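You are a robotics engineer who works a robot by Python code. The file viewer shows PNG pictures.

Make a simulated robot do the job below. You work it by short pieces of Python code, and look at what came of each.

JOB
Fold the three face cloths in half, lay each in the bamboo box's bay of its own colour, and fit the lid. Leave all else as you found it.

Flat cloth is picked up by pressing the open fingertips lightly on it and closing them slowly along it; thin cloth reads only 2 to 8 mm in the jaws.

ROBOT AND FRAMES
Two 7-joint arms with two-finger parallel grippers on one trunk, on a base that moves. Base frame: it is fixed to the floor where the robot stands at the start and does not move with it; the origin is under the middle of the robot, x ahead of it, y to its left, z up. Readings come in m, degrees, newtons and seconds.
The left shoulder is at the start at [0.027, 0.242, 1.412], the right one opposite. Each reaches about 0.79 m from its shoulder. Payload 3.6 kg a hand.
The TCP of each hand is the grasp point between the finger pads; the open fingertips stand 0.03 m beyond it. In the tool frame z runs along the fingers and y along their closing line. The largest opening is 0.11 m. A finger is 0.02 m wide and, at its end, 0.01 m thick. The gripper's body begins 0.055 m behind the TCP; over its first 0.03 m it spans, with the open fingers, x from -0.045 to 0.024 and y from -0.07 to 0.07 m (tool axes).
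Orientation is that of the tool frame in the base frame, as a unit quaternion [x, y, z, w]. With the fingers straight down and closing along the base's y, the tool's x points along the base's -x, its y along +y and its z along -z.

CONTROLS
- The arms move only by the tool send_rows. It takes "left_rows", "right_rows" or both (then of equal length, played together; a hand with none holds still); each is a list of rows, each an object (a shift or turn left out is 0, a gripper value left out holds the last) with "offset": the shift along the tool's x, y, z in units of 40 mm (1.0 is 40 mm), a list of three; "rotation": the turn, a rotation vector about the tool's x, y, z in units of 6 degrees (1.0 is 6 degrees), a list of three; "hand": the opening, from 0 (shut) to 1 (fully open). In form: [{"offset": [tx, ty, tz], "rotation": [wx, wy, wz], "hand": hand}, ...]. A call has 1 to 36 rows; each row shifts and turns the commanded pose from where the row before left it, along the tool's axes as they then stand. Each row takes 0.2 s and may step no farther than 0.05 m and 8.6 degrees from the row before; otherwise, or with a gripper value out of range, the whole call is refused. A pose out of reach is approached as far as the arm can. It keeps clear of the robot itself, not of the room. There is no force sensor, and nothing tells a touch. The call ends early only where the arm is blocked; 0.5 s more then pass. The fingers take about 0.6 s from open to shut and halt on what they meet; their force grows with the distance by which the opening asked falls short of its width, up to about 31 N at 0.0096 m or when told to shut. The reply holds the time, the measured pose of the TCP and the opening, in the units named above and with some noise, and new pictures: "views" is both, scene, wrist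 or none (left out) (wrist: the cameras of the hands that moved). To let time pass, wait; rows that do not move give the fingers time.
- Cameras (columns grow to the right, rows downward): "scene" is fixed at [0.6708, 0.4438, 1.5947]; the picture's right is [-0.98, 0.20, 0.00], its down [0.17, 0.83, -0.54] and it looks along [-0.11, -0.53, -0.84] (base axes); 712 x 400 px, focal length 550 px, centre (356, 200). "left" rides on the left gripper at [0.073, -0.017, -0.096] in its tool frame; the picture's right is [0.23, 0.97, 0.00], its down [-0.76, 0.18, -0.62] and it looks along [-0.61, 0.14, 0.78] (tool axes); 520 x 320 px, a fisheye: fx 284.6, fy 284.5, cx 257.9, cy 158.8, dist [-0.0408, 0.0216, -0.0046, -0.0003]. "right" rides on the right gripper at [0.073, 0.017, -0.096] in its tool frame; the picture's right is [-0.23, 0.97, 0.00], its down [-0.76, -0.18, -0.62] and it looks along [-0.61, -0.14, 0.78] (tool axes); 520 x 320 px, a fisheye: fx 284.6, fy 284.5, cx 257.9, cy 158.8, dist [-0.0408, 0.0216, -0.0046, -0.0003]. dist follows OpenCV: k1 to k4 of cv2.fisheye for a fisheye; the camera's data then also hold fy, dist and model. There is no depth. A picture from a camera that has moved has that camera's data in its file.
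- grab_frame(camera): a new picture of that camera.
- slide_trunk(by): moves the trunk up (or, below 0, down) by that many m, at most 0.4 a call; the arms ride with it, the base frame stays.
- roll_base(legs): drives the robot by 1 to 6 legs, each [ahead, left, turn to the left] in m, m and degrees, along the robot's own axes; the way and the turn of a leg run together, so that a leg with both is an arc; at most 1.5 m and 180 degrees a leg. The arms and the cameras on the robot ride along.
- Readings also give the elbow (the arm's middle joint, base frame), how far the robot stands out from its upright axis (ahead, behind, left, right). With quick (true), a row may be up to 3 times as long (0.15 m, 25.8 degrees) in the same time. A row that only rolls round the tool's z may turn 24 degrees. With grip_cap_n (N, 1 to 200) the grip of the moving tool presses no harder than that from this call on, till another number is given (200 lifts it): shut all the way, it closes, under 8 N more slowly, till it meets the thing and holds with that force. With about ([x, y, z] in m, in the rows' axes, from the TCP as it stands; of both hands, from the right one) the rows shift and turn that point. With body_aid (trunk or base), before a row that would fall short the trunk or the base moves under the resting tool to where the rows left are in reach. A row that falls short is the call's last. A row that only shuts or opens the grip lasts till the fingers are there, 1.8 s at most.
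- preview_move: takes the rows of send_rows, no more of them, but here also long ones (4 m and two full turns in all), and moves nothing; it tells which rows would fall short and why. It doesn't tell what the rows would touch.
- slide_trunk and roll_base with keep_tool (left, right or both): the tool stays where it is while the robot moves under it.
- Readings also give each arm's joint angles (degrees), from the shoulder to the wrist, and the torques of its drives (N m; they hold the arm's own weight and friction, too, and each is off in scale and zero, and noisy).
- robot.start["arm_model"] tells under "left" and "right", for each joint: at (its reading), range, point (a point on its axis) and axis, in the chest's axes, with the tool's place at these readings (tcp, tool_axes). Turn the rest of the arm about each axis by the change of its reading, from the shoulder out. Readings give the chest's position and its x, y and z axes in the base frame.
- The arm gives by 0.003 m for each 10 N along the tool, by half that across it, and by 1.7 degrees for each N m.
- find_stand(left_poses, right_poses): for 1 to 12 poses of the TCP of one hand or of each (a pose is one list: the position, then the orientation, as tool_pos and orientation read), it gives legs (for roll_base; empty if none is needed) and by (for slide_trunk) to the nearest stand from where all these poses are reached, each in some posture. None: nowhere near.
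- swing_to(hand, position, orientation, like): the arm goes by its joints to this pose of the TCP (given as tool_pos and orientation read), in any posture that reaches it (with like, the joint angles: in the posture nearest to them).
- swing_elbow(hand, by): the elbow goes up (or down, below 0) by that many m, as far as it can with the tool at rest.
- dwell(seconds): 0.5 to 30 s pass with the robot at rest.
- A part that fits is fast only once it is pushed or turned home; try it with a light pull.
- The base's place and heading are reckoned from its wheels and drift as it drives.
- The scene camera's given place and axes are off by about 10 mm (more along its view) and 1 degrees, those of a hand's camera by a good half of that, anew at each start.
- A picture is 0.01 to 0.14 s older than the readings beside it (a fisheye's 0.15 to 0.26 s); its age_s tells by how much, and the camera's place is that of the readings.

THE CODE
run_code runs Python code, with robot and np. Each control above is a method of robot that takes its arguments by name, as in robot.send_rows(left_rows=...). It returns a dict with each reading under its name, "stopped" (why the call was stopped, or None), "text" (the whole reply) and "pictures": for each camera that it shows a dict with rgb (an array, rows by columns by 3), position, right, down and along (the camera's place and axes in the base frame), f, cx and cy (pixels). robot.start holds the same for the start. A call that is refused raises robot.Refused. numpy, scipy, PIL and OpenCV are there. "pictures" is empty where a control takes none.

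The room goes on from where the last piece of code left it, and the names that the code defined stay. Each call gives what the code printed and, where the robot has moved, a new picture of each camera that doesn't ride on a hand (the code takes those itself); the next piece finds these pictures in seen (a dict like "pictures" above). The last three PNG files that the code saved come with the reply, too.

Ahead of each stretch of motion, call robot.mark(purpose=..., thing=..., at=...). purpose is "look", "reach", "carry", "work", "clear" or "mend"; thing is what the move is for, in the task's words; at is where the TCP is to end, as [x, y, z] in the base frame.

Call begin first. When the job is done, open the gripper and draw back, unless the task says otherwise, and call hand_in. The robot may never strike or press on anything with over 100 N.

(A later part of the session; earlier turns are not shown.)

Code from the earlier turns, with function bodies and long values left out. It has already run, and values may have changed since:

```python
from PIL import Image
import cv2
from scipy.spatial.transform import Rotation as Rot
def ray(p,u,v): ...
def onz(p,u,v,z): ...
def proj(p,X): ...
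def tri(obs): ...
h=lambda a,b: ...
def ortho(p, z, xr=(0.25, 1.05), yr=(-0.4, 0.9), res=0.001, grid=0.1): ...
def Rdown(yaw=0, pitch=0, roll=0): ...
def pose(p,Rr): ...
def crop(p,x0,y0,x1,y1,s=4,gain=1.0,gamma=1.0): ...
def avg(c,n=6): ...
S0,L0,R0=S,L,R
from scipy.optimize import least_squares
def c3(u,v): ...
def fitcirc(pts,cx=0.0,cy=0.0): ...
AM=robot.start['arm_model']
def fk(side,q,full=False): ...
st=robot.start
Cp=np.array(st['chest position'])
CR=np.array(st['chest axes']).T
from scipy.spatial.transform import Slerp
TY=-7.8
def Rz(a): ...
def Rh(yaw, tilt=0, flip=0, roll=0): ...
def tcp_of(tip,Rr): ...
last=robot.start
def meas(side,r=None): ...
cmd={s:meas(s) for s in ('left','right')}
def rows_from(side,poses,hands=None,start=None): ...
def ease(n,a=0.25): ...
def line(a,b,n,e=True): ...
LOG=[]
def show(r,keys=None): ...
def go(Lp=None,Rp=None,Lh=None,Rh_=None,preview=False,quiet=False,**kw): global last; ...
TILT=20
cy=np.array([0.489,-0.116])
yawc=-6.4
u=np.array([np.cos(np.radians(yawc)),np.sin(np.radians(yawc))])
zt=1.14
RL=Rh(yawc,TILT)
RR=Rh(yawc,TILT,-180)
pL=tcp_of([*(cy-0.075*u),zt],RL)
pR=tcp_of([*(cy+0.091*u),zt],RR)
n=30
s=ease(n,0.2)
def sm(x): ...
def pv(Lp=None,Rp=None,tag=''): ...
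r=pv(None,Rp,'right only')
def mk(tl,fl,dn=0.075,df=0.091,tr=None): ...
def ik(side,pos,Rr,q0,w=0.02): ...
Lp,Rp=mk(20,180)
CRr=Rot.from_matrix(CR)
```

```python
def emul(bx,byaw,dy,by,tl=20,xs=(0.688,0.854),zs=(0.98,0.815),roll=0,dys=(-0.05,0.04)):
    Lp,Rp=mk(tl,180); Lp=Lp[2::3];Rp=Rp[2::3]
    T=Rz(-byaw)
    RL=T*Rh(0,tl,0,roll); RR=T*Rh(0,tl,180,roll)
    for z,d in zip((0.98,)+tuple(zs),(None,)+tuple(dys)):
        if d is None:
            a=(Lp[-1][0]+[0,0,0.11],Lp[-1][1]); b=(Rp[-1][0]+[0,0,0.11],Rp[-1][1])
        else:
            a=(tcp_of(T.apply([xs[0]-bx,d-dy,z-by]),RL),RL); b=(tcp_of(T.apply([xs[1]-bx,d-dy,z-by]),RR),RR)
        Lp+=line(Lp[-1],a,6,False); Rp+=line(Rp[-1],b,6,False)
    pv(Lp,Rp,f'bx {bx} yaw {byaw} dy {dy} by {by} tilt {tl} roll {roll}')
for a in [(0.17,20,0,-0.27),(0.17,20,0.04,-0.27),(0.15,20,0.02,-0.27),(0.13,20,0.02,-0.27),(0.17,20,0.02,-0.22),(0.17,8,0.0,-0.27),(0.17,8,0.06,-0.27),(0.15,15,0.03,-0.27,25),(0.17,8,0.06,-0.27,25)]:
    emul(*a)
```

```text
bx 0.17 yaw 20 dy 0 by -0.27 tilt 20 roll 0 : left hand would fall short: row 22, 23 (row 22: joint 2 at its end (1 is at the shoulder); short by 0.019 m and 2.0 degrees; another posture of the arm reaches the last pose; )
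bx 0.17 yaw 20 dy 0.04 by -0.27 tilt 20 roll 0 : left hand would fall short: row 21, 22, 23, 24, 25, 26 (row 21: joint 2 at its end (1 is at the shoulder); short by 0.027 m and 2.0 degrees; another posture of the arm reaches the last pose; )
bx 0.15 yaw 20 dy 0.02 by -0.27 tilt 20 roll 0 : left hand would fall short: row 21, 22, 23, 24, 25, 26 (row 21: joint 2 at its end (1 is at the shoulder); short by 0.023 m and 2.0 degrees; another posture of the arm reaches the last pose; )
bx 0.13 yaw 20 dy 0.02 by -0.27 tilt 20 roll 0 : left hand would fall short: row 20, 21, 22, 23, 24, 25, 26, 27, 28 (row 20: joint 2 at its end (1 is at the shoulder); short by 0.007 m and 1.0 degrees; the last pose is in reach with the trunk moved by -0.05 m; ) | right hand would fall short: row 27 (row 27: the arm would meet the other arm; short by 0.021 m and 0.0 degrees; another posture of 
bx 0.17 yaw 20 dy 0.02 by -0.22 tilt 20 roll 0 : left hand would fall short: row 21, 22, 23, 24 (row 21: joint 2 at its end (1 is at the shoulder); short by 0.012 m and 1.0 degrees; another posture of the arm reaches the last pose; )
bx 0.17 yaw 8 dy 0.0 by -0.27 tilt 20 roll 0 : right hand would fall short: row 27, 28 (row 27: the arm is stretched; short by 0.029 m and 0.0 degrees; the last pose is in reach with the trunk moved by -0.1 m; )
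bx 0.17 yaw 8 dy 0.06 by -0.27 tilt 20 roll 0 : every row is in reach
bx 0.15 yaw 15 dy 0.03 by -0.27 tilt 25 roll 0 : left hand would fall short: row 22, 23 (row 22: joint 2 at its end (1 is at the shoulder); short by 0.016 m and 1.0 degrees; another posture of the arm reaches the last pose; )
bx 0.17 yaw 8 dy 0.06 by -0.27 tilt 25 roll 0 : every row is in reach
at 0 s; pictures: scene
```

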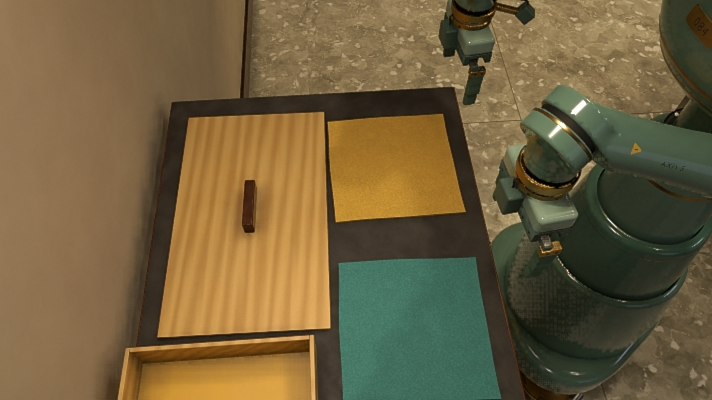

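```python
Lp,Rp=mk(20,180)
hs=[1-0.5*x for x in s]
robot.mark(purpose='reach',thing='yellow face cloth',at=[float(x) for x in Lp[-1][0]])
r=go(Lp,Rp,hs,hs)
S1=avg('scene',4);L1=avg('left');R1=avg('right')
def save(p,name,s=2,gain=1.0,gamma=1.0): Image.fromarray(crop(p,0,0,p['rgb'].shape[1],p['rgb'].shape[0],s,gain,gamma)).save(name)
save(L1,'l.png');save(R1,'r.png')
```

```text
left tcp [ 0.4047 -0.1073  1.1686] tip [ 0.4148 -0.1084  1.1404] err mm [ 0.4 -0.8  0.4] deg [ 0.1  0.1 -0.1] w 0.0552 elbow [0.2953, 0.1705, 1.2633] 
   q [60.2, -7.6, -70.6, 89.4, 85.7, -133.2, 121.9] tq [11.97, -4.97, 5.58, 2.23, -0.2, -0.15, -0.04]
right tcp [ 0.5696 -0.1255  1.169 ] tip [ 0.5798 -0.1266  1.1408] err mm [ 0.4 -0.5  0.8] deg [0.1 0.  0.1] w 0.0552 elbow [0.3137, -0.3384, 1.3309] 
   q [74.6, 22.8, -75.9, 79.9, 88.1, -102.3, -87.1] tq [18.58, -0.15, 5.16, 2.09, -0.4, -0.02, 0.04]
stopped None clock 7.7 base [0.0022, 0.0014, 0.2] chest [0.007, -0.0009, 1.4128] [0.9998, 0.0, -0.0206] out [0.624, 0.276, 0.302, 0.41]
at 8 s; pictures: scene, l.png, r.png
```

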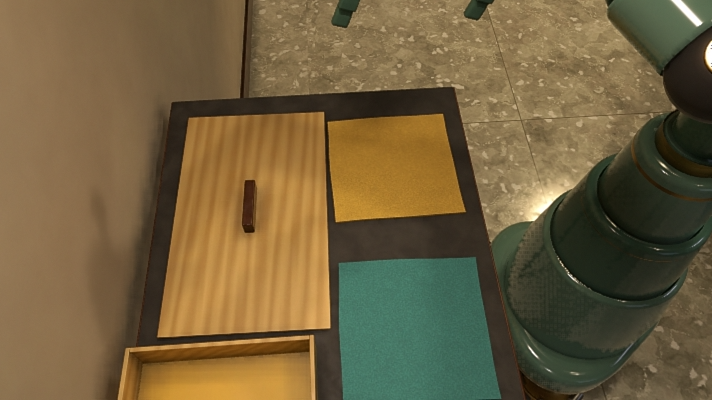

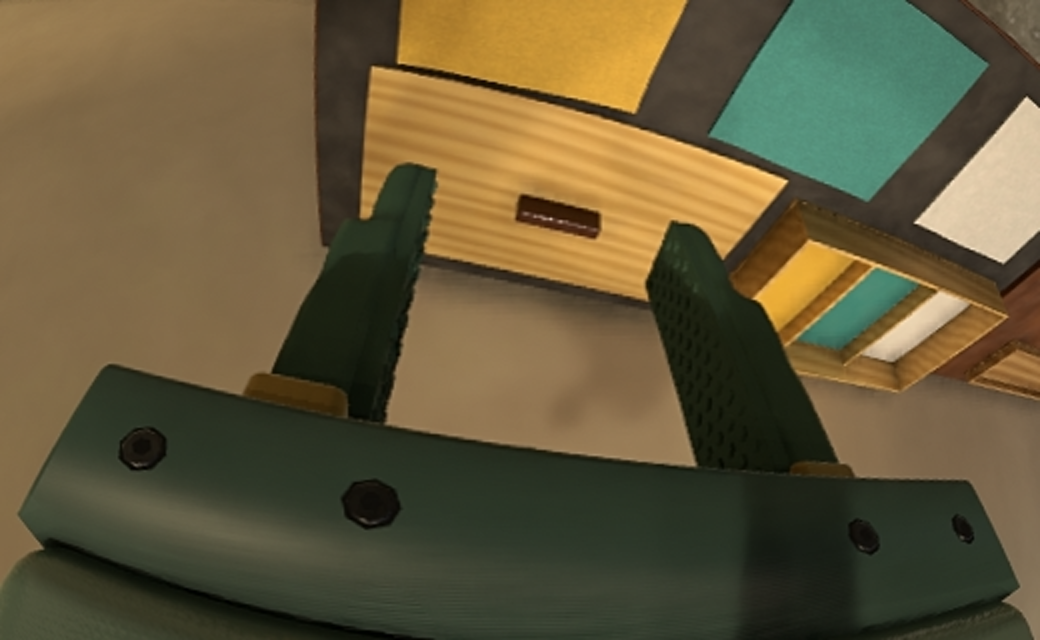

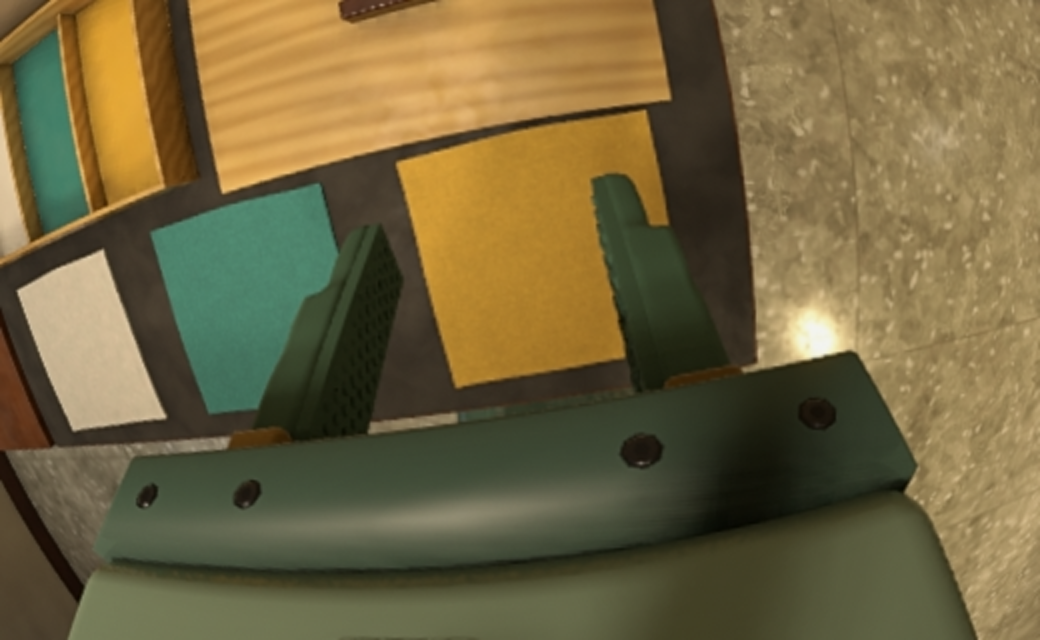

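```python
def sub(p,uv,win=4):
    g=p['rgb'].astype(np.float32).max(2)*0.5+p['rgb'].astype(np.float32).mean(2)*0.5
    c=np.array([[uv]],np.float32); c2=cv2.cornerSubPix(g,c.copy(),(win,win),(-1,-1),(3,40,0.01))[0,0]
    return tuple(c2) if np.linalg.norm(c2-c[0,0])<1.8 else tuple(uv)
h=lambda a,b:(a/2-0.25,b/2-0.25)
V={'S':(S0,'scene'),'L0':(L0,'left'),'R0':(R0,'right'),'L1':(L1,'left'),'R1':(R1,'right')}
raw={'S':dict(ynr=(886,228),ynl=(932,424),yfl=(672,444),yfr=(656,243),tnr=(952,514),tfr=(678,526),tnl=(1001,797),lnr=(647,224),lnl=(661,656),lfl=(315,674),lfr=(377,236),Tnr=(908,175),Tfr=(343,205)),
'L0':dict(ynl=(276,59),tnr=(444,103),tnl=(806,258),tfr=(348,408),wnr=(884,295),wnl=(1015,364)),
'R0':dict(ynr=(534,167),ynl=(965,157),tfr=(938,423)),
'L1':dict(yfr=(397,63),yfl=(636,113),lnr=(371,66),lnl=(788,181),tfr=(709,132),tfl=(868,201),tnl=(989,65),wfr=(915,223),wfl=(1004,264),wnr=(1030,96)),
'R1':dict(yfl=(397,161),yfr=(647,110),ynl=(455,388),lnl=(221,193),lnr=(670,100),tfr=(320,183),tfl=(152,232),tnl=(209,414),wfr=(104,250),wfl=(17,290),wnl=(73,431),wnr=(166,419))}
OBS=[(v,k,sub(V[v][0],h(*uv))) for v,d in raw.items() for k,uv in d.items() if k[0]!='T']
def corr(p,c):
    # c: shift (cam axes) and rotation (cam axes)
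    M=np.array([p['right'],p['down'],p['along']]).T
    q=dict(p); q['position']=np.array(p['position'])+M@c[:3]; M2=M@Rot.from_rotvec(c[3:]).as_matrix()
    q['right'],q['down'],q['along']=M2.T; return q
CAMS=['scene','left','right']
def BA(OBS,extra=None,verbose=True):
    names=sorted({k for _,k,_ in OBS})
    X0=np.array([np.mean([onz(V[v][0],*uv,0.8) for v,k2,uv in OBS if k2==k],0) for k in names])
    def unpack(x): return {c:x[6*i:6*i+6] for i,c in enumerate(CAMS)},x[18],x[19],dict(zip(names,x[20:].reshape(-1,3)))
    def f(x):
        C,zc,zl,X=unpack(x); res=[]
        PC={v:corr(V[v][0],C[V[v][1]]) for v in V}
        for v,k,uv in OBS: res+=list((proj(PC[v],X[k])[0]-uv)/0.6)
        for c in CAMS:
            sg=np.array([.01,.01,.015,.017,.017,.017]) if c=='scene' else np.array([.005,.005,.005,.009,.009,.009])
            res+=list(C[c]/sg)
        for k in names:
            if k[0] in 'ytw': res.append((X[k][2]-zc)/0.0007)
            if k[0]=='l': res.append((X[k][2]-zl)/0.0007)
        if extra: res+=extra(C,PC,X)
        return np.array(res)
    r=least_squares(f,np.concatenate([np.zeros(18),[0.8,0.81],X0.ravel()]),loss='soft_l1',x_scale=0.01)
    C,zc,zl,X=unpack(r.x)
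    if verbose:
        cov=np.linalg.inv(r.jac.T@r.jac); sd=np.sqrt(np.diag(cov))
        print('cost',r.cost,'rms px',np.sqrt(np.mean((r.fun[:2*len(OBS)]*0.6)**2)),'zc',zc,sd[18],'zl',zl)
        for c in C: print(c,(C[c][:3]*1000).round(1),np.degrees(C[c][3:]).round(2))
        for i,k in enumerate(names): print(k,X[k],(sd[20+3*i:23+3*i]*1000).round(1))
    return C,zc,zl,X,r
C,zc,zl,X,res=BA(OBS)
# fingertip crops
def sheet(items,s=8,hw=22,gain=2.0,gamma=0.8,cols=4):
    tiles=[]
    for p,(a,b),marks in items:
        x0,y0=int(a)-hw,int(b)-hw
        pad=np.pad(p['rgb'],((100,100),(100,100),(0,0)))
        t=crop({'rgb':pad},x0+100,y0+100,x0+100+2*hw,y0+100+2*hw,s,gain,gamma).copy()
        for m in marks: cv2.circle(t,(int((m[0]-x0+0.5)*s),int((m[1]-y0+0.5)*s)),3,(255,0,0),1)
        cv2.putText(t,f'{x0},{y0}',(2,12),0,0.45,(255,255,255),1); tiles.append(t)
    while len(tiles)%cols: tiles.append(np.zeros_like(tiles[0]))
    return np.vstack([np.hstack(tiles[i:i+cols]) for i in range(0,len(tiles),cols)])
TP={'L0':meas('left',st)+(0.1099,),'R0':meas('right',st)+(0.1099,),'L1':meas('left')+(0.0552,),'R1':meas('right')+(0.0552,)}
items=[]
for v in ('L0','L1','R0','R1'):
    p_,R_,w=TP[v]
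    for sg in (-1,1):
        pts=proj(V[v][0],p_+R_.apply([[0.01,sg*w/2,0.03],[-0.01,sg*w/2,0.03],[0.01,sg*(w/2+0.01),0.03]]))
        items.append((V[v][0],pts[:2].mean(0),pts))
Image.fromarray(sheet(items,s=6,hw=30)).save('a.png')
```

```text
cost 12.447806356121971 rms px 0.3308281474427099 zc 0.8038439123014199 0.004702194451222209 zl 0.8067872487565148
scene [ 1.9  6.5 -4.3] [ 0.02 -0.24 -0.25]
left [-4.   1.8 10.4] [ 0.19 -0.1  -0.08]
right [ 3.9  0.8 -3.6] [-0.73  0.57 -0.2 ]
lfl [0.9062 0.1335 0.8068] [3.1 3.2 4.9]
lfr [ 0.8457 -0.2863  0.8068] [3.1 3.4 4.9]
lnl [0.6545 0.1699 0.8067] [1.9 2.3 4.9]
lnr [ 0.5936 -0.2505  0.8068] [1.9 1.1 4.9]
tfl [0.6557 0.282  0.8039] [2.3 3.1 4.8]
tfr [0.6228 0.0661 0.804 ] [1.7 1.7 4.8]
tnl [0.4391 0.3152 0.8038] [1.8 2.5 4.7]
tnr [0.4055 0.0993 0.8039] [1.4 1.4 4.7]
wfl [0.6889 0.5855 0.8039] [3.1 5.1 4.8]
wfr [0.6675 0.3668 0.8038] [2.5 3.6 4.8]
wnl [0.4699 0.608  0.8038] [2.6 4.9 4.7]
wnr [0.4478 0.3901 0.8037] [2.  3.2 4.7]
yfl [ 0.6144 -0.0093  0.8039] [1.7 1.6 4.7]
yfr [ 0.5901 -0.2277  0.804 ] [1.9 1.1 4.7]
ynl [0.3955 0.0142 0.8037] [1.2 1.  4.7]
ynr [ 0.3722 -0.2046  0.8037] [1.3 1.3 4.8]
at 8 s; pictures: a.png
```

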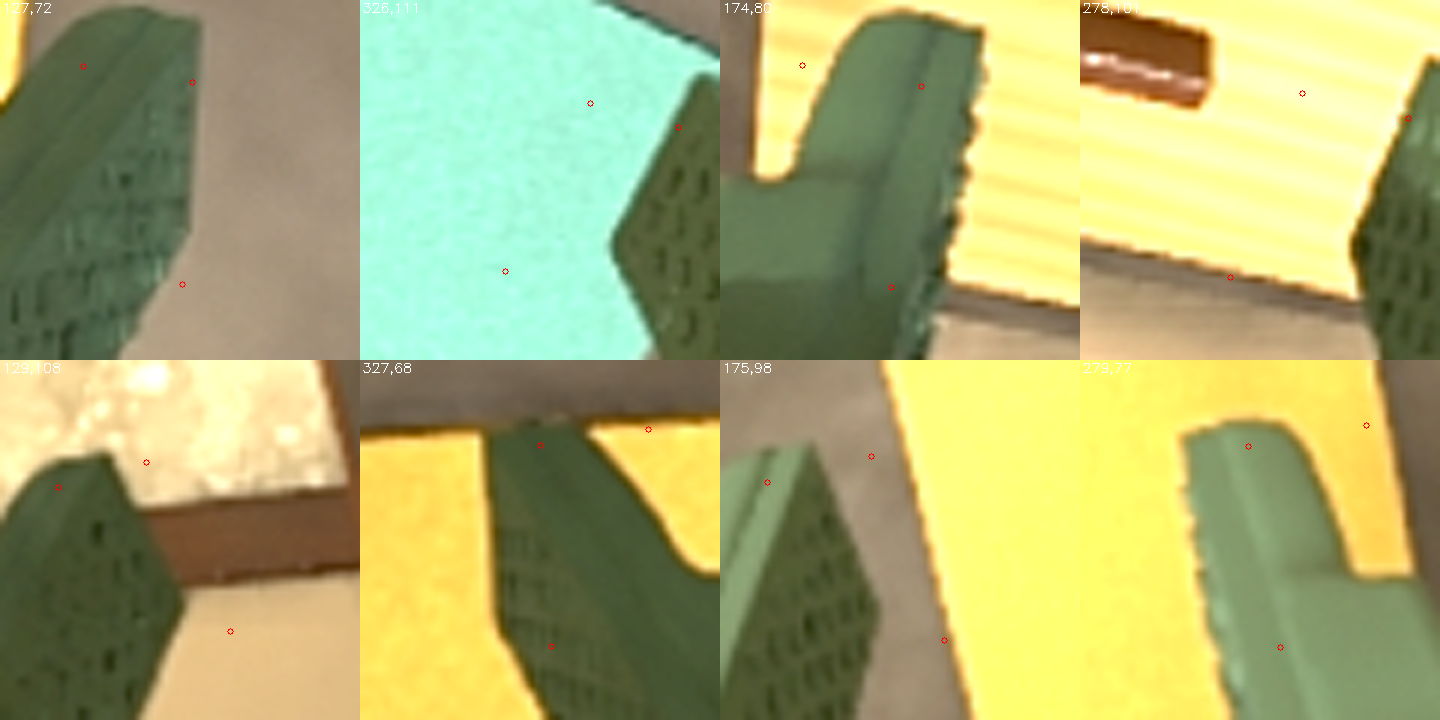

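```python
tp=lambda o,a,b:(o[0]+a/6-0.5,o[1]+b/6-0.5)
FT=[('L0',-1,1,tp((127,72),202,20)),('L0',-1,-1,tp((127,72),190,232)),('L0',1,1,tp((326,111),340,72)),('L0',1,-1,tp((326,111),250,245)),
('L1',-1,1,tp((174,80),265,30)),('L1',1,1,tp((278,101),347,57)),('L1',1,-1,tp((278,101),270,245)),
('R0',-1,1,tp((129,108),108,92)),('R0',-1,-1,tp((129,108),187,240)),('R0',1,1,tp((327,68),123,70)),('R0',1,-1,tp((327,68),137,270)),
('R1',-1,1,tp((175,98),92,82)),('R1',-1,-1,tp((175,98),160,245)),('R1',1,1,tp((279,77),100,76))]
def extra(C,PC,X):
    res=[]
    for v,sg,sx,uv in FT:
        p_,R_,w=TP[v]
        res+=list((proj(PC[v],p_+R_.apply([0.01*sx,sg*w/2,0.03]))[0]-uv)/1.5)
    return res
C,zc,zl,X,res=BA(OBS,extra)
print((res.fun[-28:]*1.5).round(1))
def cc(p,c): return corr(p,C[c])
Image.fromarray(ortho(cc(L1,'left'),0.853,(0.55,1.05),(0.05,0.8),0.0006)).save('a.png')
Image.fromarray(ortho(cc(R1,'right'),0.853,(0.55,1.05),(0.05,0.8),0.0006)).save('b.png')
Image.fromarray(np.hstack([crop(L1,355,85,520,215,6),crop(R1,0,0,120,130,6)])).save('c.png')
```

```text
cost 24.719877583300757 rms px 0.353322509593094 zc 0.8028992914649326 0.001506879280144599 zl 0.806007276126846
scene [ 1.9  7.  -0.2] [ 0.06 -0.25 -0.16]
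left [-6.   2.6 13.2] [0.46 0.01 0.01]
right [ 3.7 -0.1 -1.7] [-0.76  0.62 -0.11]
lfl [0.9053 0.1318 0.806 ] [2.4 2.3 2.1]
lfr [ 0.8446 -0.2869  0.806 ] [2.2 3.1 2.1]
lnl [0.6545 0.1684 0.8059] [1.4 1.5 1.9]
lnr [ 0.5934 -0.2507  0.8061] [1.2 1.1 2. ]
tfl [0.6558 0.2803 0.803 ] [1.9 2.4 1.7]
tfr [0.6226 0.0649 0.803 ] [1.2 1.1 1.6]
tnl [0.4401 0.3136 0.8029] [1.  1.5 1.6]
tnr [0.4065 0.0982 0.803 ] [0.8 0.8 1.6]
wfl [0.6892 0.5831 0.8029] [2.4 4.4 1.7]
wfr [0.6677 0.3649 0.8028] [2.  2.9 1.7]
wnl [0.4709 0.6052 0.8029] [1.6 3.8 1.6]
wnr [0.4489 0.3881 0.8028] [1.3 2.1 1.7]
yfl [ 0.6144 -0.0102  0.803 ] [1.3 1.1 1.6]
yfr [ 0.5899 -0.2281  0.8031] [1.3 1.  1.7]
ynl [0.3962 0.0136 0.8028] [0.7 0.7 1.5]
ynr [ 0.3725 -0.2045  0.8027] [0.8 0.6 1.6]
[ 1.7 -0.7  1.2  1.7  1.   0.1  0.3  1.7 -2.2 -1.  -3.2 -0.9 -4.3  1.5 -1.5 -1.3 -0.7  1.6 -1.  -0.2 -1.1 -0.3  0.8 -0.6  1.7  2.3  0.7 -1.2]
at 8 s; pictures: a.png, b.png, c.png
```

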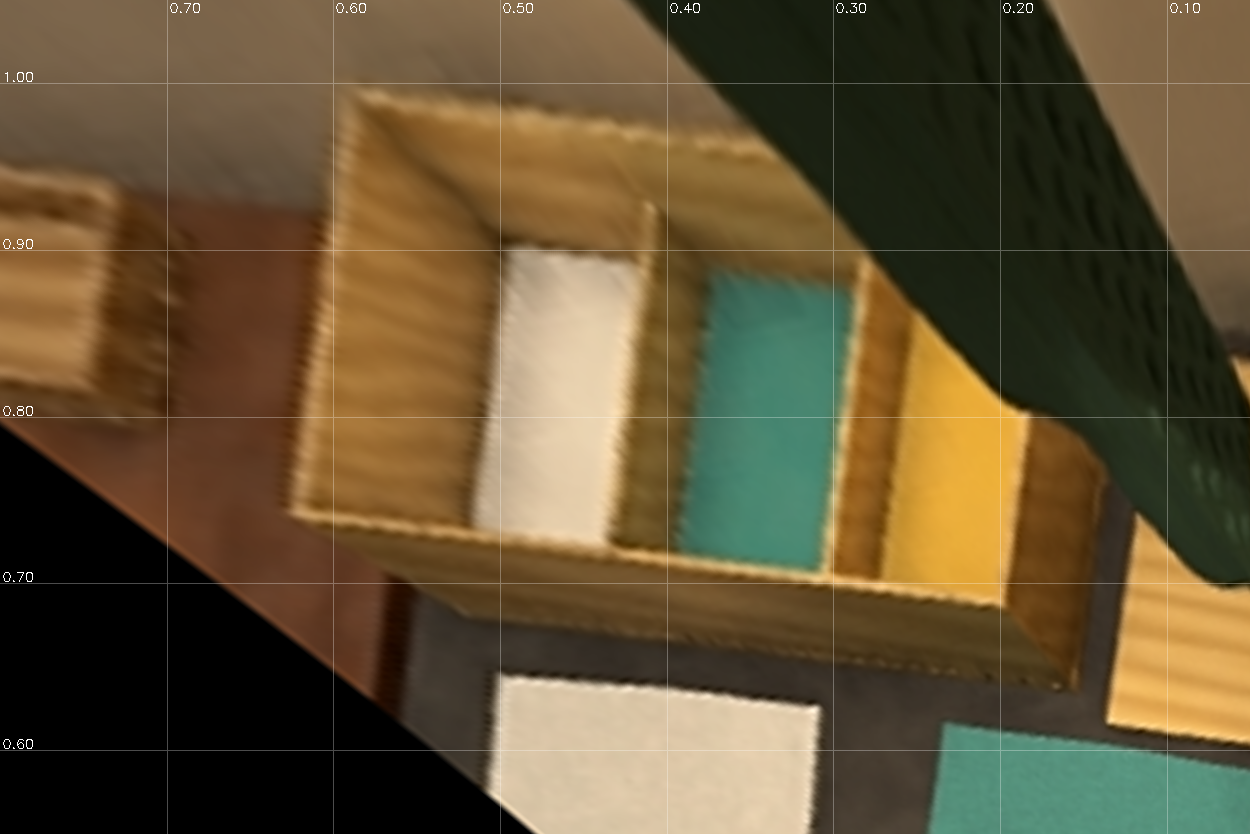

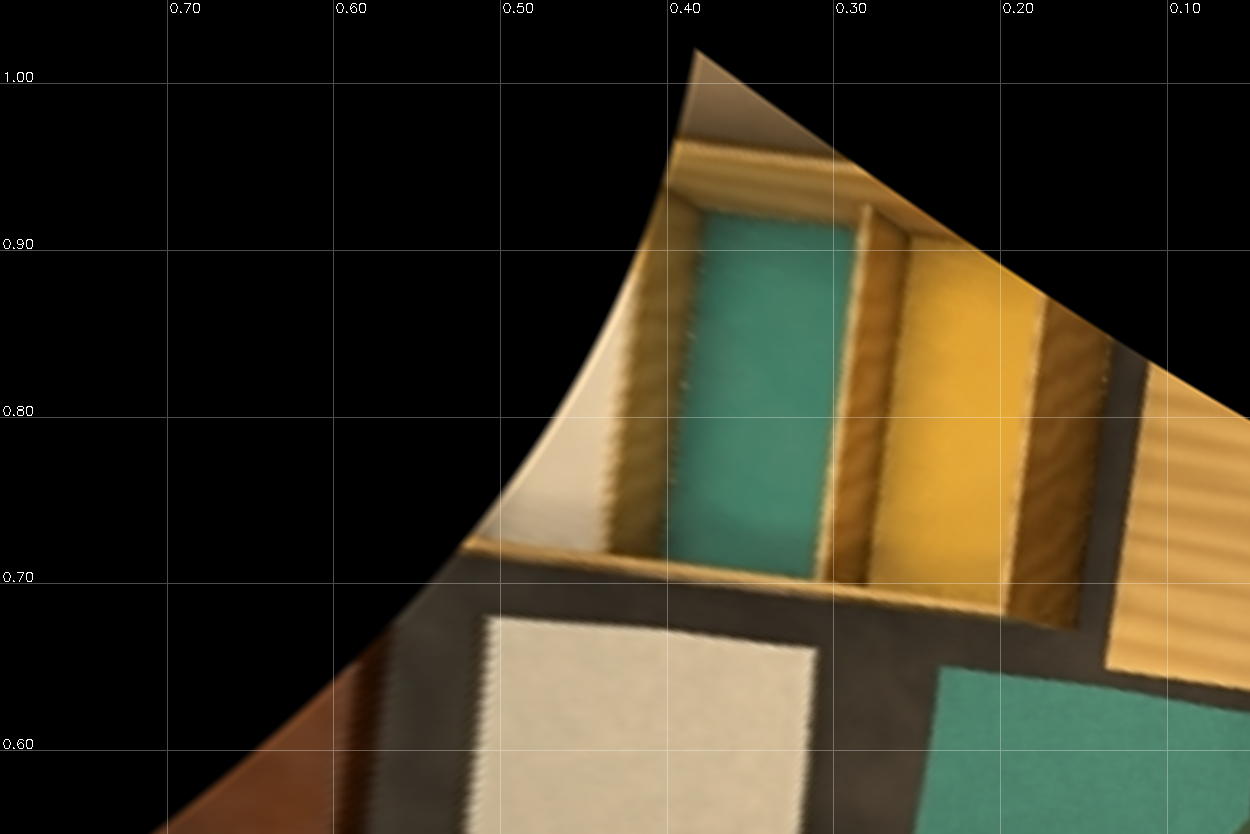

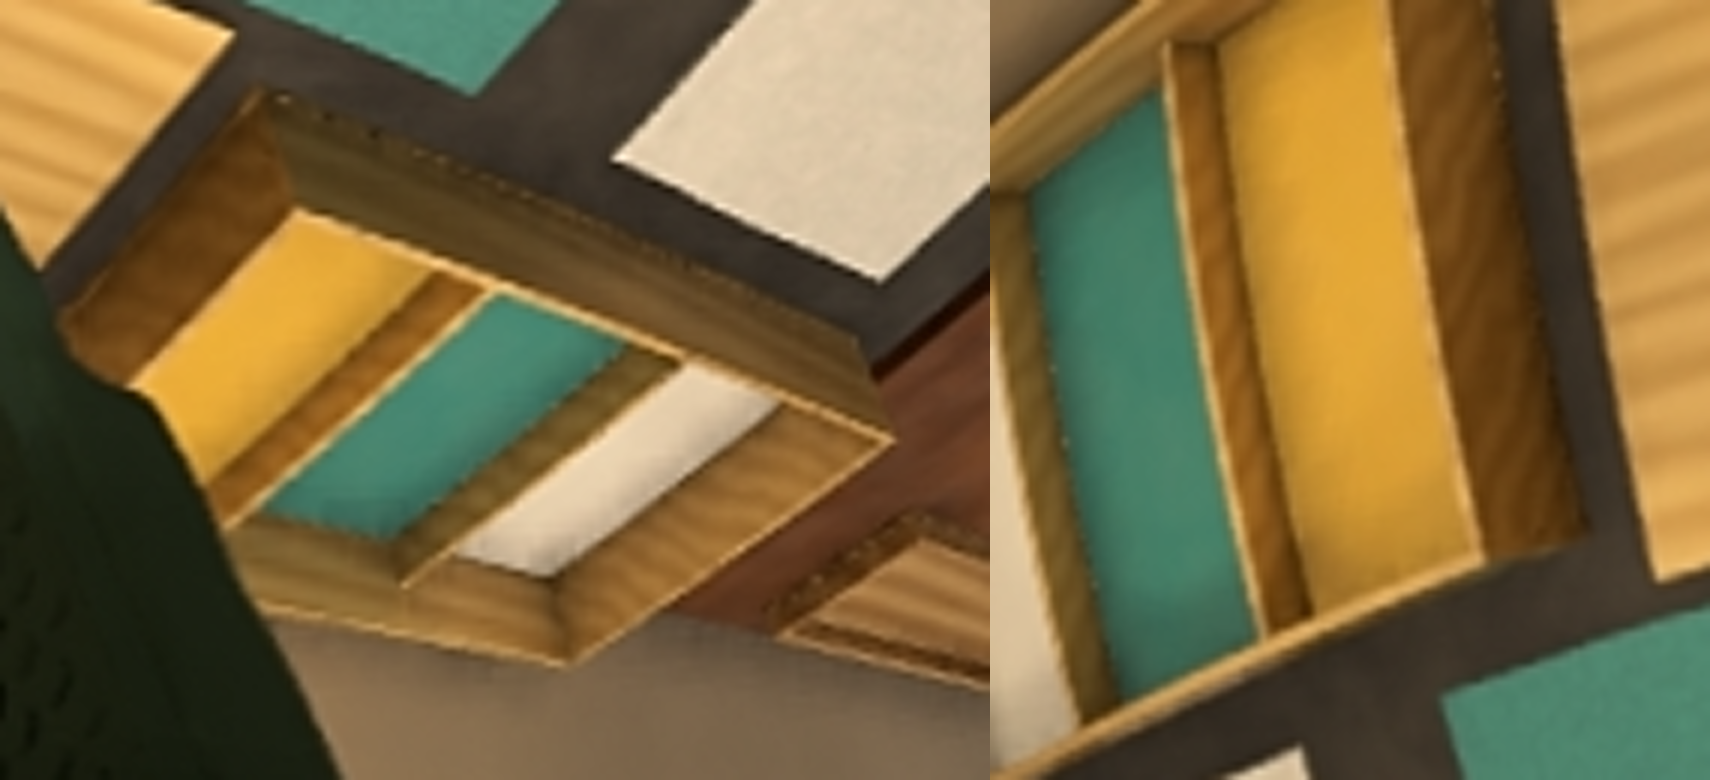

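```python
PL1,PR1,PS=cc(L1,'left'),cc(R1,'right'),cc(S0,'scene')
ZT=0.801
lp=lambda a,b:tp((355,85),a,b); rp=lambda a,b:tp((0,0),a,b)
def boxpts(b):
    cx,cy_,yaw,D,W,H,Hd,Hf,dv=b; t=0.006
    loc={'rim_nr':(-D/2,-W/2,H),'rim_nl':(-D/2,W/2,H),'rim_fl':(D/2,W/2,H),'rim_fr':(D/2,-W/2,H),
     'bot_nr':(-D/2,-W/2,0),'bot_nl':(-D/2,W/2,0),'bot_fr':(D/2,-W/2,0),'bot_fl':(D/2,W/2,0),
     'd2_f':(D/2-t,dv,Hd),'d1_f':(D/2-t,-dv,Hd),'d2_n':(-D/2+t,dv,Hd),'d1_n':(-D/2+t,-dv,Hd),'fl_fl':(D/2-t,W/2-t,Hf),'fl_d2f':(D/2-t,dv-0.002,Hf),'fl_d1f':(D/2-t,-dv-0.002,Hf),'fl_fr':(D/2-t,-W/2+t,Hf),'fl_nr':(-D/2+t,-W/2+t,Hf),'fl_nl':(-D/2+t,W/2-t,Hf)}
    return {k:Rz(yaw).apply(v)+[cx,cy_,ZT] for k,v in loc.items()}
BO=[(PL1,'rim_nr',lp(298,208)),(PL1,'rim_nl',lp(895,438)),(PL1,'rim_fl',lp(570,667)),(PL1,'bot_nr',lp(260,88)),(PL1,'bot_nl',lp(855,335)),(PL1,'bot_fr',lp(57,322)),(PL1,'d2_f',lp(402,585)),(PL1,'fl_fl',lp(552,577)),(PL1,'fl_d2f',lp(392,542)),
(PR1,'rim_nr',rp(494,560)),(PR1,'bot_nr',rp(598,535)),(PR1,'d1_f',rp(176,42)),(PR1,'fl_d1f',rp(227,43)),(PR1,'fl_d2f',rp(40,190)),(PS,'rim_nr',h(628,670)),(PS,'rim_fr',h(251,696)),(PS,'fl_fr',h(284,727))]
rb=least_squares(lambda b:np.concatenate([proj(p,boxpts(b)[k])[0]-uv for p,k,uv in BO]),[0.83,0.39,-8,0.255,0.425,0.055,0.035,0.008,0.07],x_scale=[.01,.01,1,.01,.01,.01,.01,.01,.01])
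BOX=rb.x; print(BOX, rb.fun.round(1))
print('lid',np.linalg.norm(X['lfl']-X['lnl']),np.linalg.norm(X['lfr']-X['lnr']),np.linalg.norm(X['lfl']-X['lfr']),np.linalg.norm(X['lnl']-X['lnr']),(X['lfl']+X['lnl']+X['lfr']+X['lnr'])/4)
def toT(p): return Rz(-TY).apply(np.append(p[:2],0))[:2]
print('box in table frame',toT(BOX[:2]))
for c in 'ytw':
    c0=np.mean([X[c+k] for k in('nr','nl','fr','fl')],0); d=(X[c+'fl']+X[c+'fr']-X[c+'nl']-X[c+'nr'])/2; e=(X[c+'fl']-X[c+'fr']+X[c+'nl']-X[c+'nr'])/2
    print(c,c0,toT(c0),np.linalg.norm(d),np.linalg.norm(e),np.degrees(np.arctan2(d[1],d[0])),np.degrees(np.arctan2(-e[0],e[1])))
Image.fromarray(ortho(PS,zc,(0.33,0.68),(-0.27,0.35),0.0005,0.05)).save('a.png')
Image.fromarray(ortho(PR1,zc,(0.33,0.73),(-0.27,0.65),0.0007,0.05)).save('b.png')
```

```text
[ 0.8258  0.3784 -6.6726  0.2477  0.4006  0.0632  0.0362  0.0127  0.0691] [  1.    1.8  -1.4  -0.6  -0.9  -0.5   0.3  -0.3  -1.9  -1.5 -15.4  19.4   0.9  -0.   -0.9   0.2   0.7   0.5  -1.7   1.5  -0.4   0.9   0.    1.9
  -0.9   1.9  -1.4   2.3  -0.6  -0.5   3.    1.4   2.7   0.9]
lid 0.25351659307781743 0.25386593205077845 0.4230512759480253 0.4235495933300254 [ 0.7495 -0.0593  0.806 ]
box in table frame [0.7668 0.487 ]
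y [ 0.4932 -0.1073  0.8029] [ 0.5032 -0.0394] 0.2190472951054748 0.21928259601577071 -6.198700890994872 -6.316630503468975
t [0.5313 0.1893 0.8029] [0.5007 0.2596] 0.21848324494759042 0.21791747064790423 -8.755342298627625 -8.813758191628644
w [0.5692 0.4853 0.8029] [0.498  0.5581] 0.21971304529063113 0.21877357544151002 -5.9157549617264 -5.707251081535577
at 8 s; pictures: a.png, b.png
```

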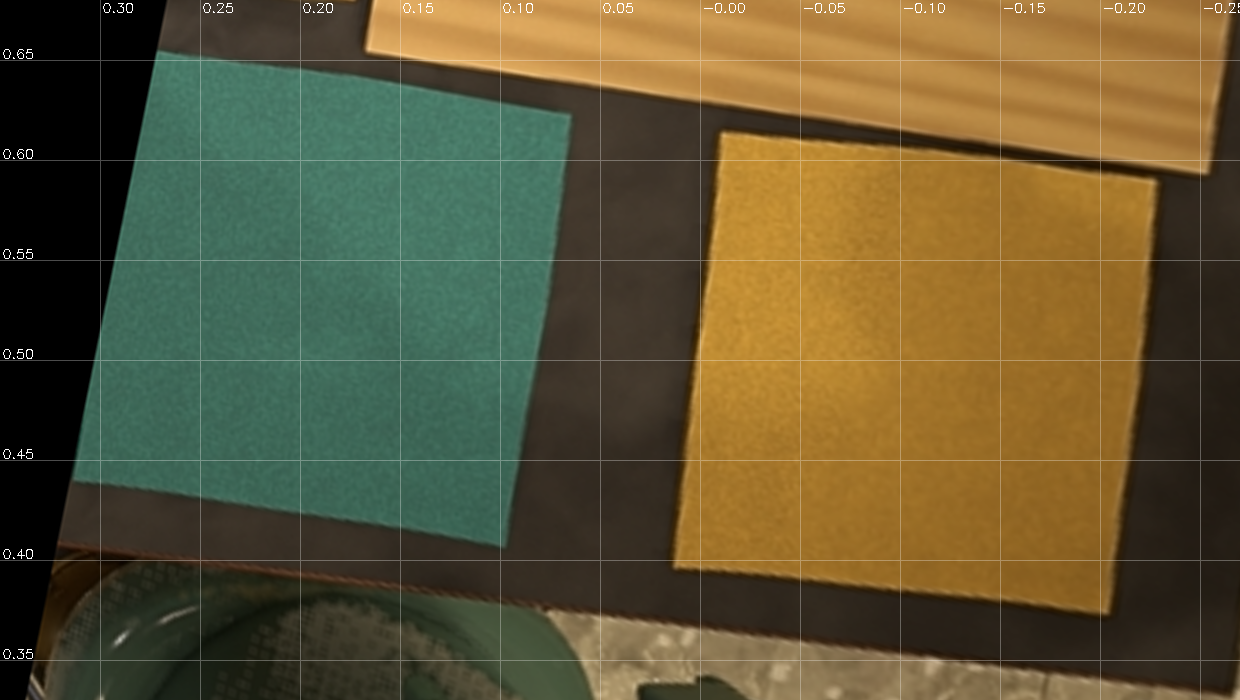

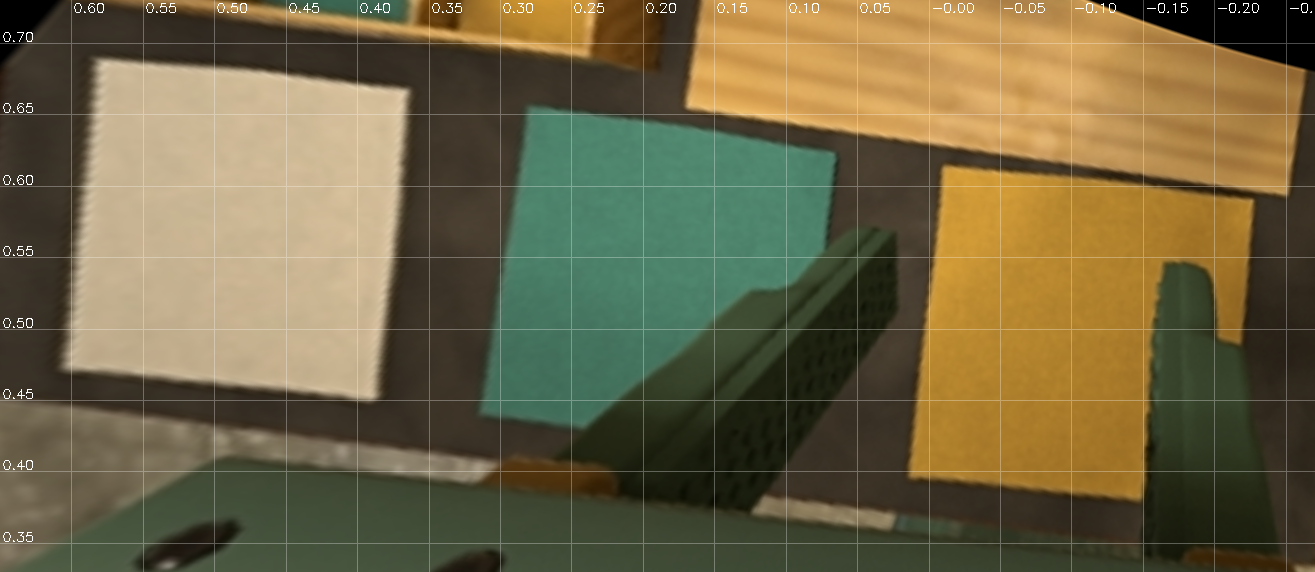

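```python
BO=[b for b in BO if b[1]!='bot_fr']
rb=least_squares(lambda b:np.concatenate([proj(p,boxpts(b)[k])[0]-uv for p,k,uv in BO]),BOX,x_scale=[.01,.01,1,.01,.01,.01,.01,.01,.01])
BOX=rb.x; print(BOX, rb.fun.round(1), toT(BOX[:2]))
Image.fromarray(crop(S0,100,290,350,400,6,1.2,0.8)).save('a.png')
Image.fromarray(np.vstack([crop(L1,170,15,420,125,6,1.1,0.8),crop(R1,90,0,340,110,6,1.1,0.8)])).save('b.png')
Image.fromarray(np.hstack([crop(R0,440,190,520,310,7,1.2,0.8),crop(L0,0,120,80,240,7,1.2,0.8),crop(S0,220,150,280,270,7,1.2,0.8)])).save('c.png')
```

```text
[ 0.8321  0.385  -7.2218  0.2539  0.4206  0.0583  0.0303  0.004   0.0697] [-0.2 -0.1 -0.2 -0.  -0.4  0.1 -0.3 -0.4  0.   0.7  0.2 -0.  -0.6  0.1 -0.2 -0.2  0.4  0.6  0.1  0.5  0.   0.1 -0.2  0.3 -0.6  0.1 -0.7 -0.3 -0.3
  0.1  0.3  0.4] [0.7722 0.4944]
at 8 s; pictures: a.png, b.png, c.png
```

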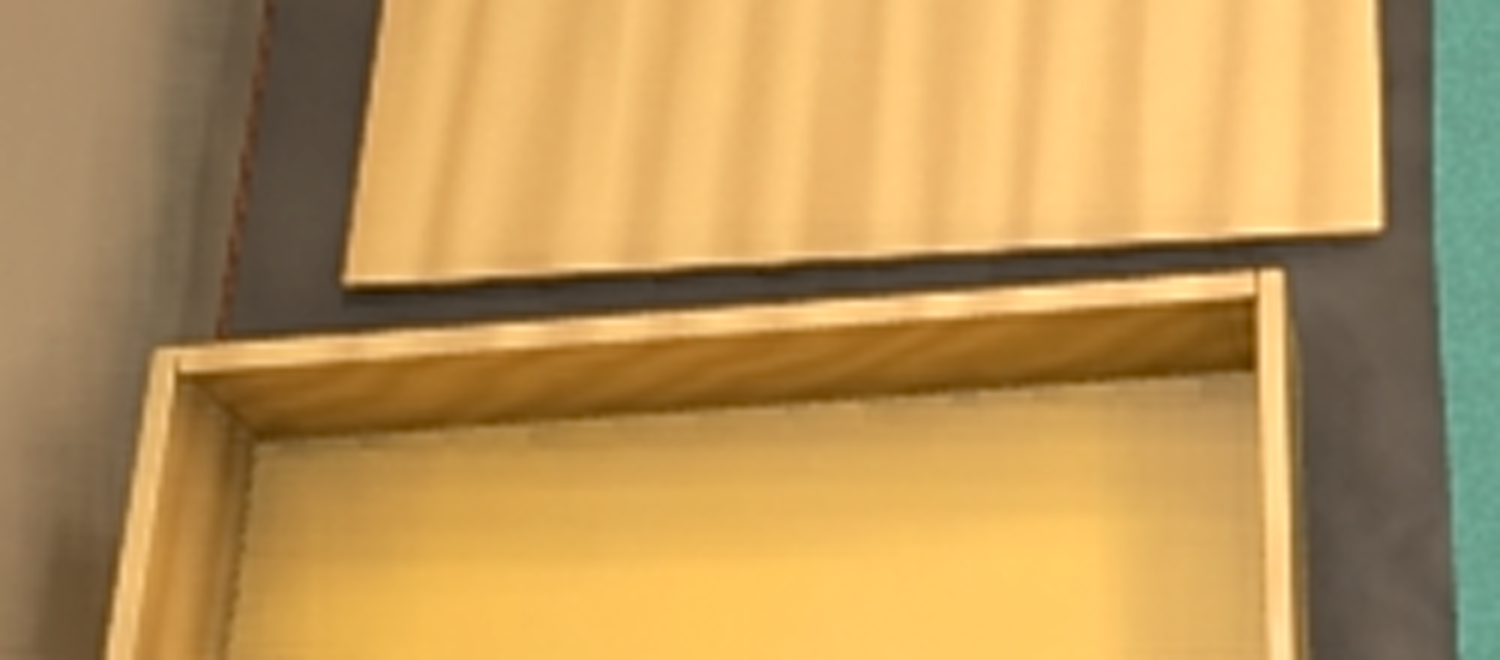

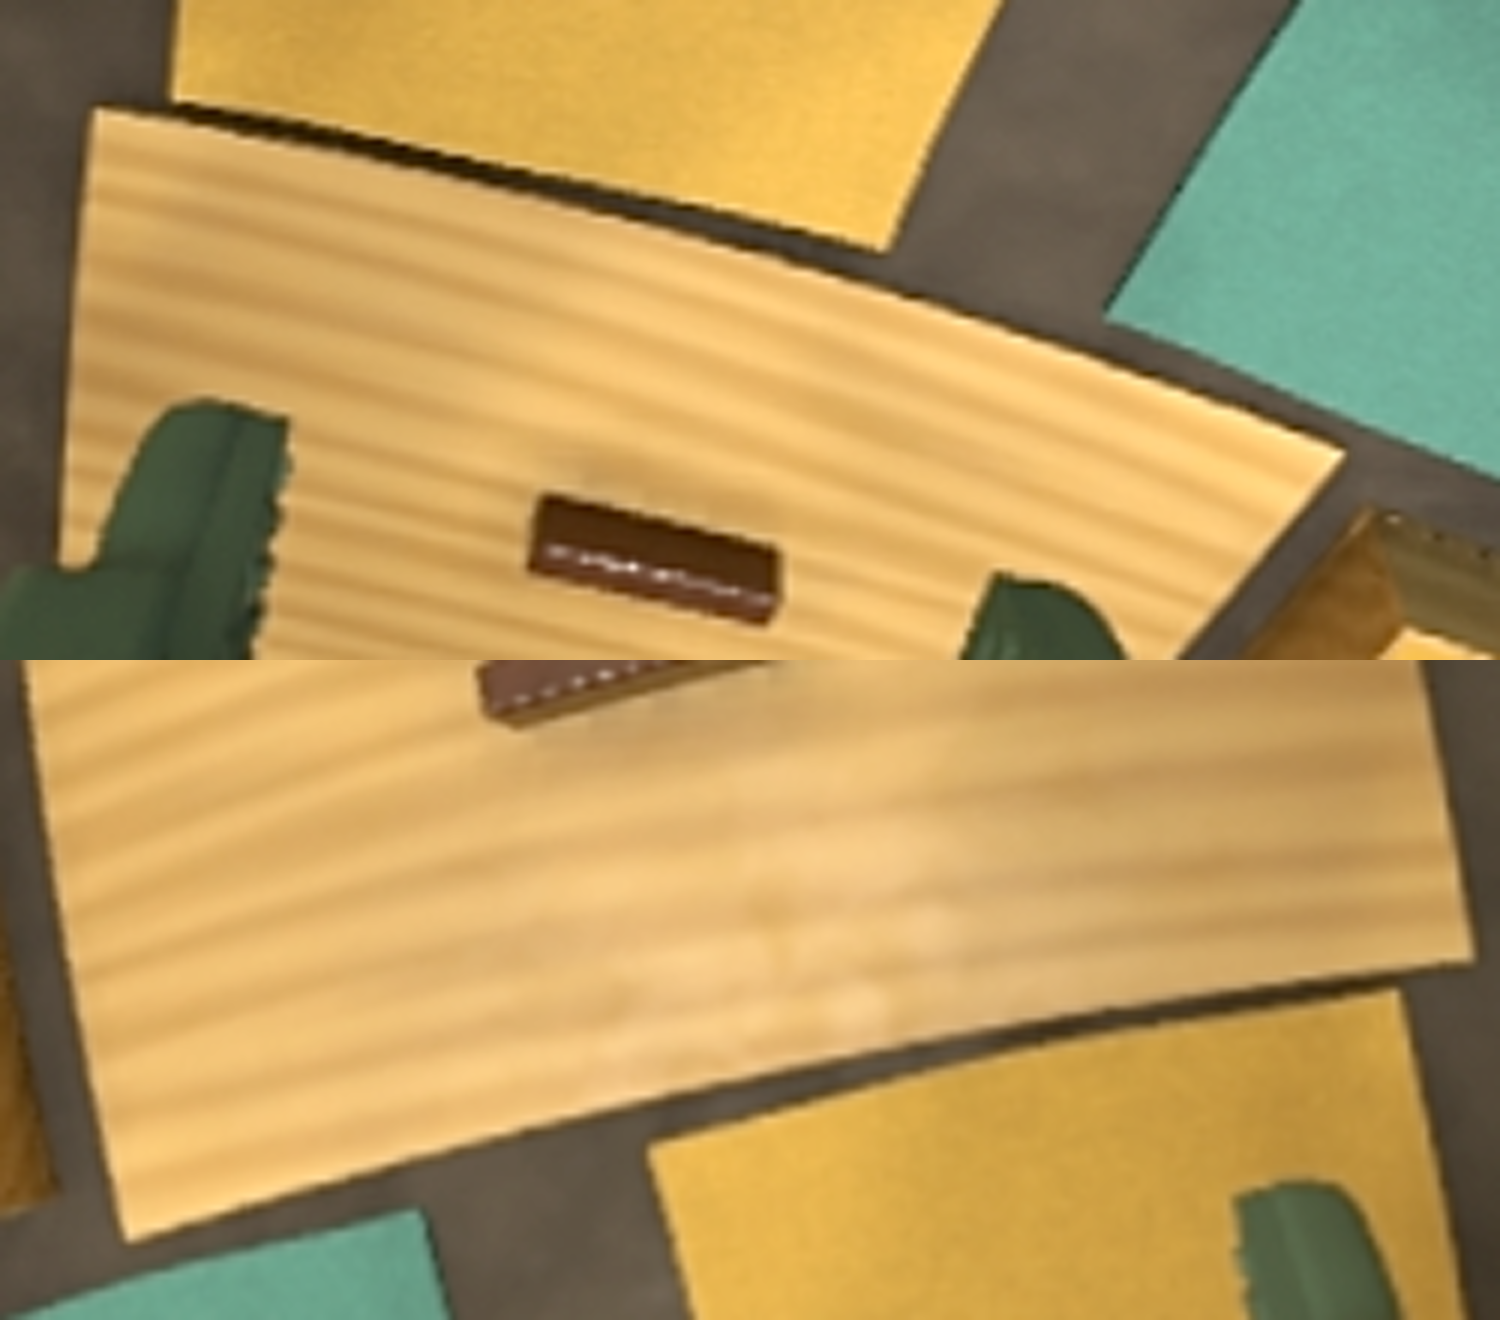

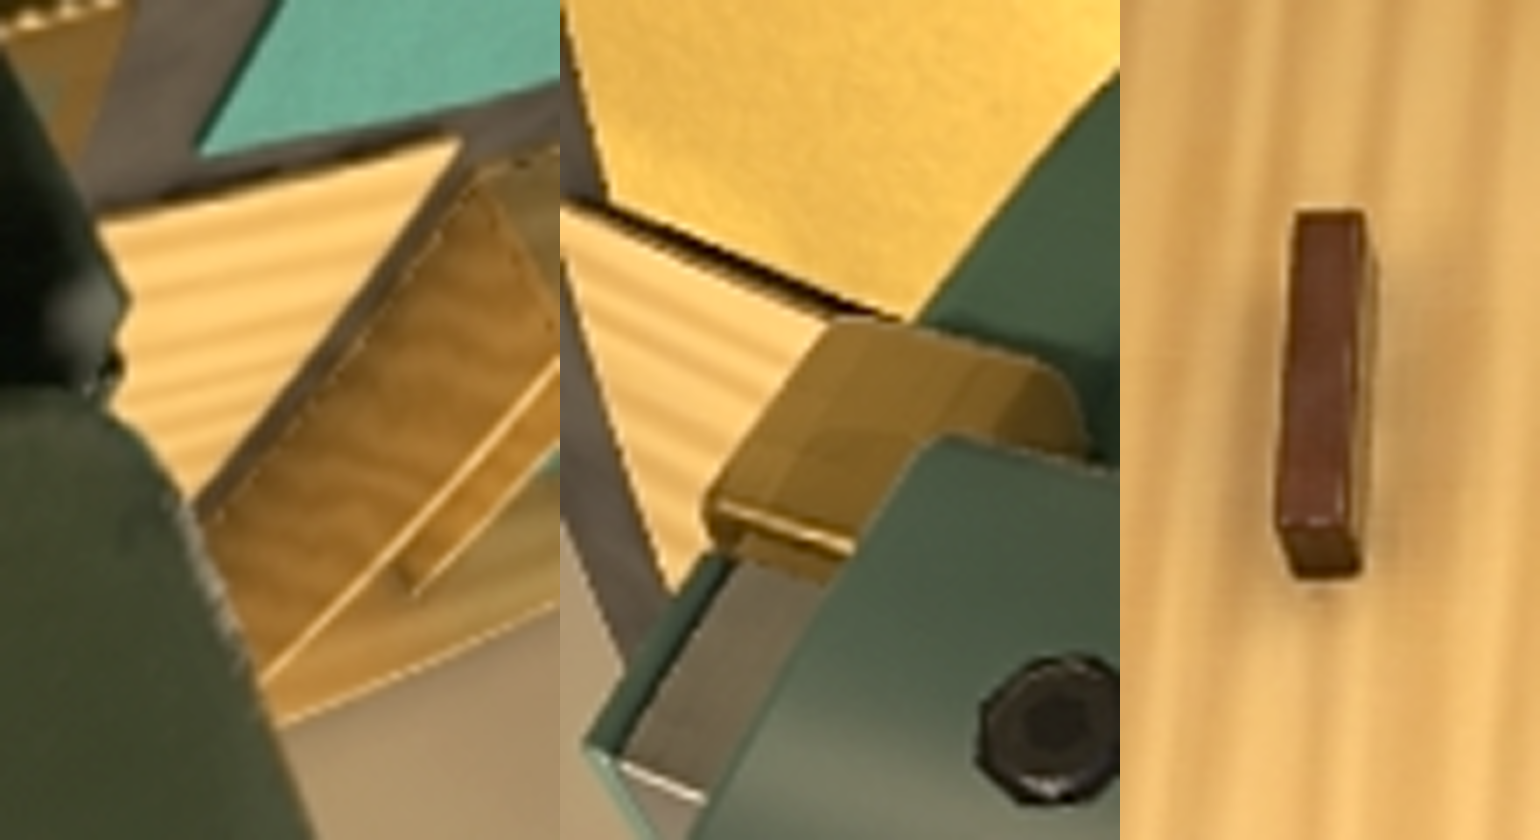

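```python
robot.mark(purpose='reach',thing='yellow face cloth',at=[float(x) for x in cmd['left'][0]-[0,0,0.27]])
before=last
r=robot.slide_trunk(by=-0.27); last=r; LOG.append(r)
for s_ in cmd: cmd[s_]=(cmd[s_][0]+[0,0,-0.27],cmd[s_][1])
show(r); print(r['trunk travel left (down, up)'])
S2=avg('scene',4);L2=avg('left');R2=avg('right')
save(L2,'l.png');save(R2,'r.png')
g=robot.grab_frame(camera='left'); print(g.keys())
```

```text
left tcp [ 0.4042 -0.1079  0.8998] tip [ 0.4144 -0.109   0.8716] err mm [-0.1 -1.4  1.6] deg [ 0.1 -0.1 -0.1] w 0.0552 elbow [0.3935, 0.1848, 1.0882] 
   q [92.4, -5.2, -93.8, 100.8, 98.0, -112.5, 136.5] tq [10.78, -1.51, 7.16, -0.71, -0.29, -0.19, 0.01]
right tcp [ 0.5681 -0.1261  0.8995] tip [ 0.5782 -0.1272  0.8713] err mm [-1.1 -1.1  1.3] deg [0.1 0.1 0. ] w 0.0552 elbow [0.3603, -0.3711, 1.0575] 
   q [82.6, 29.1, -76.4, 98.0, 91.1, -109.8, -73.2] tq [16.34, -0.49, 5.32, 1.48, -0.5, -0.05, -0.06]
stopped None clock 11.5 base [0.0022, 0.0014, 0.2] chest [0.0687, -0.0006, 1.1414] [0.9815, 0.0, -0.1913] out [0.623, 0.276, 0.3, 0.437]
[-0.256, 0.507]
dict_keys(['stopped', 'text', 'taken', 'pictures'])
at 12 s; pictures: scene, l.png, r.png
```

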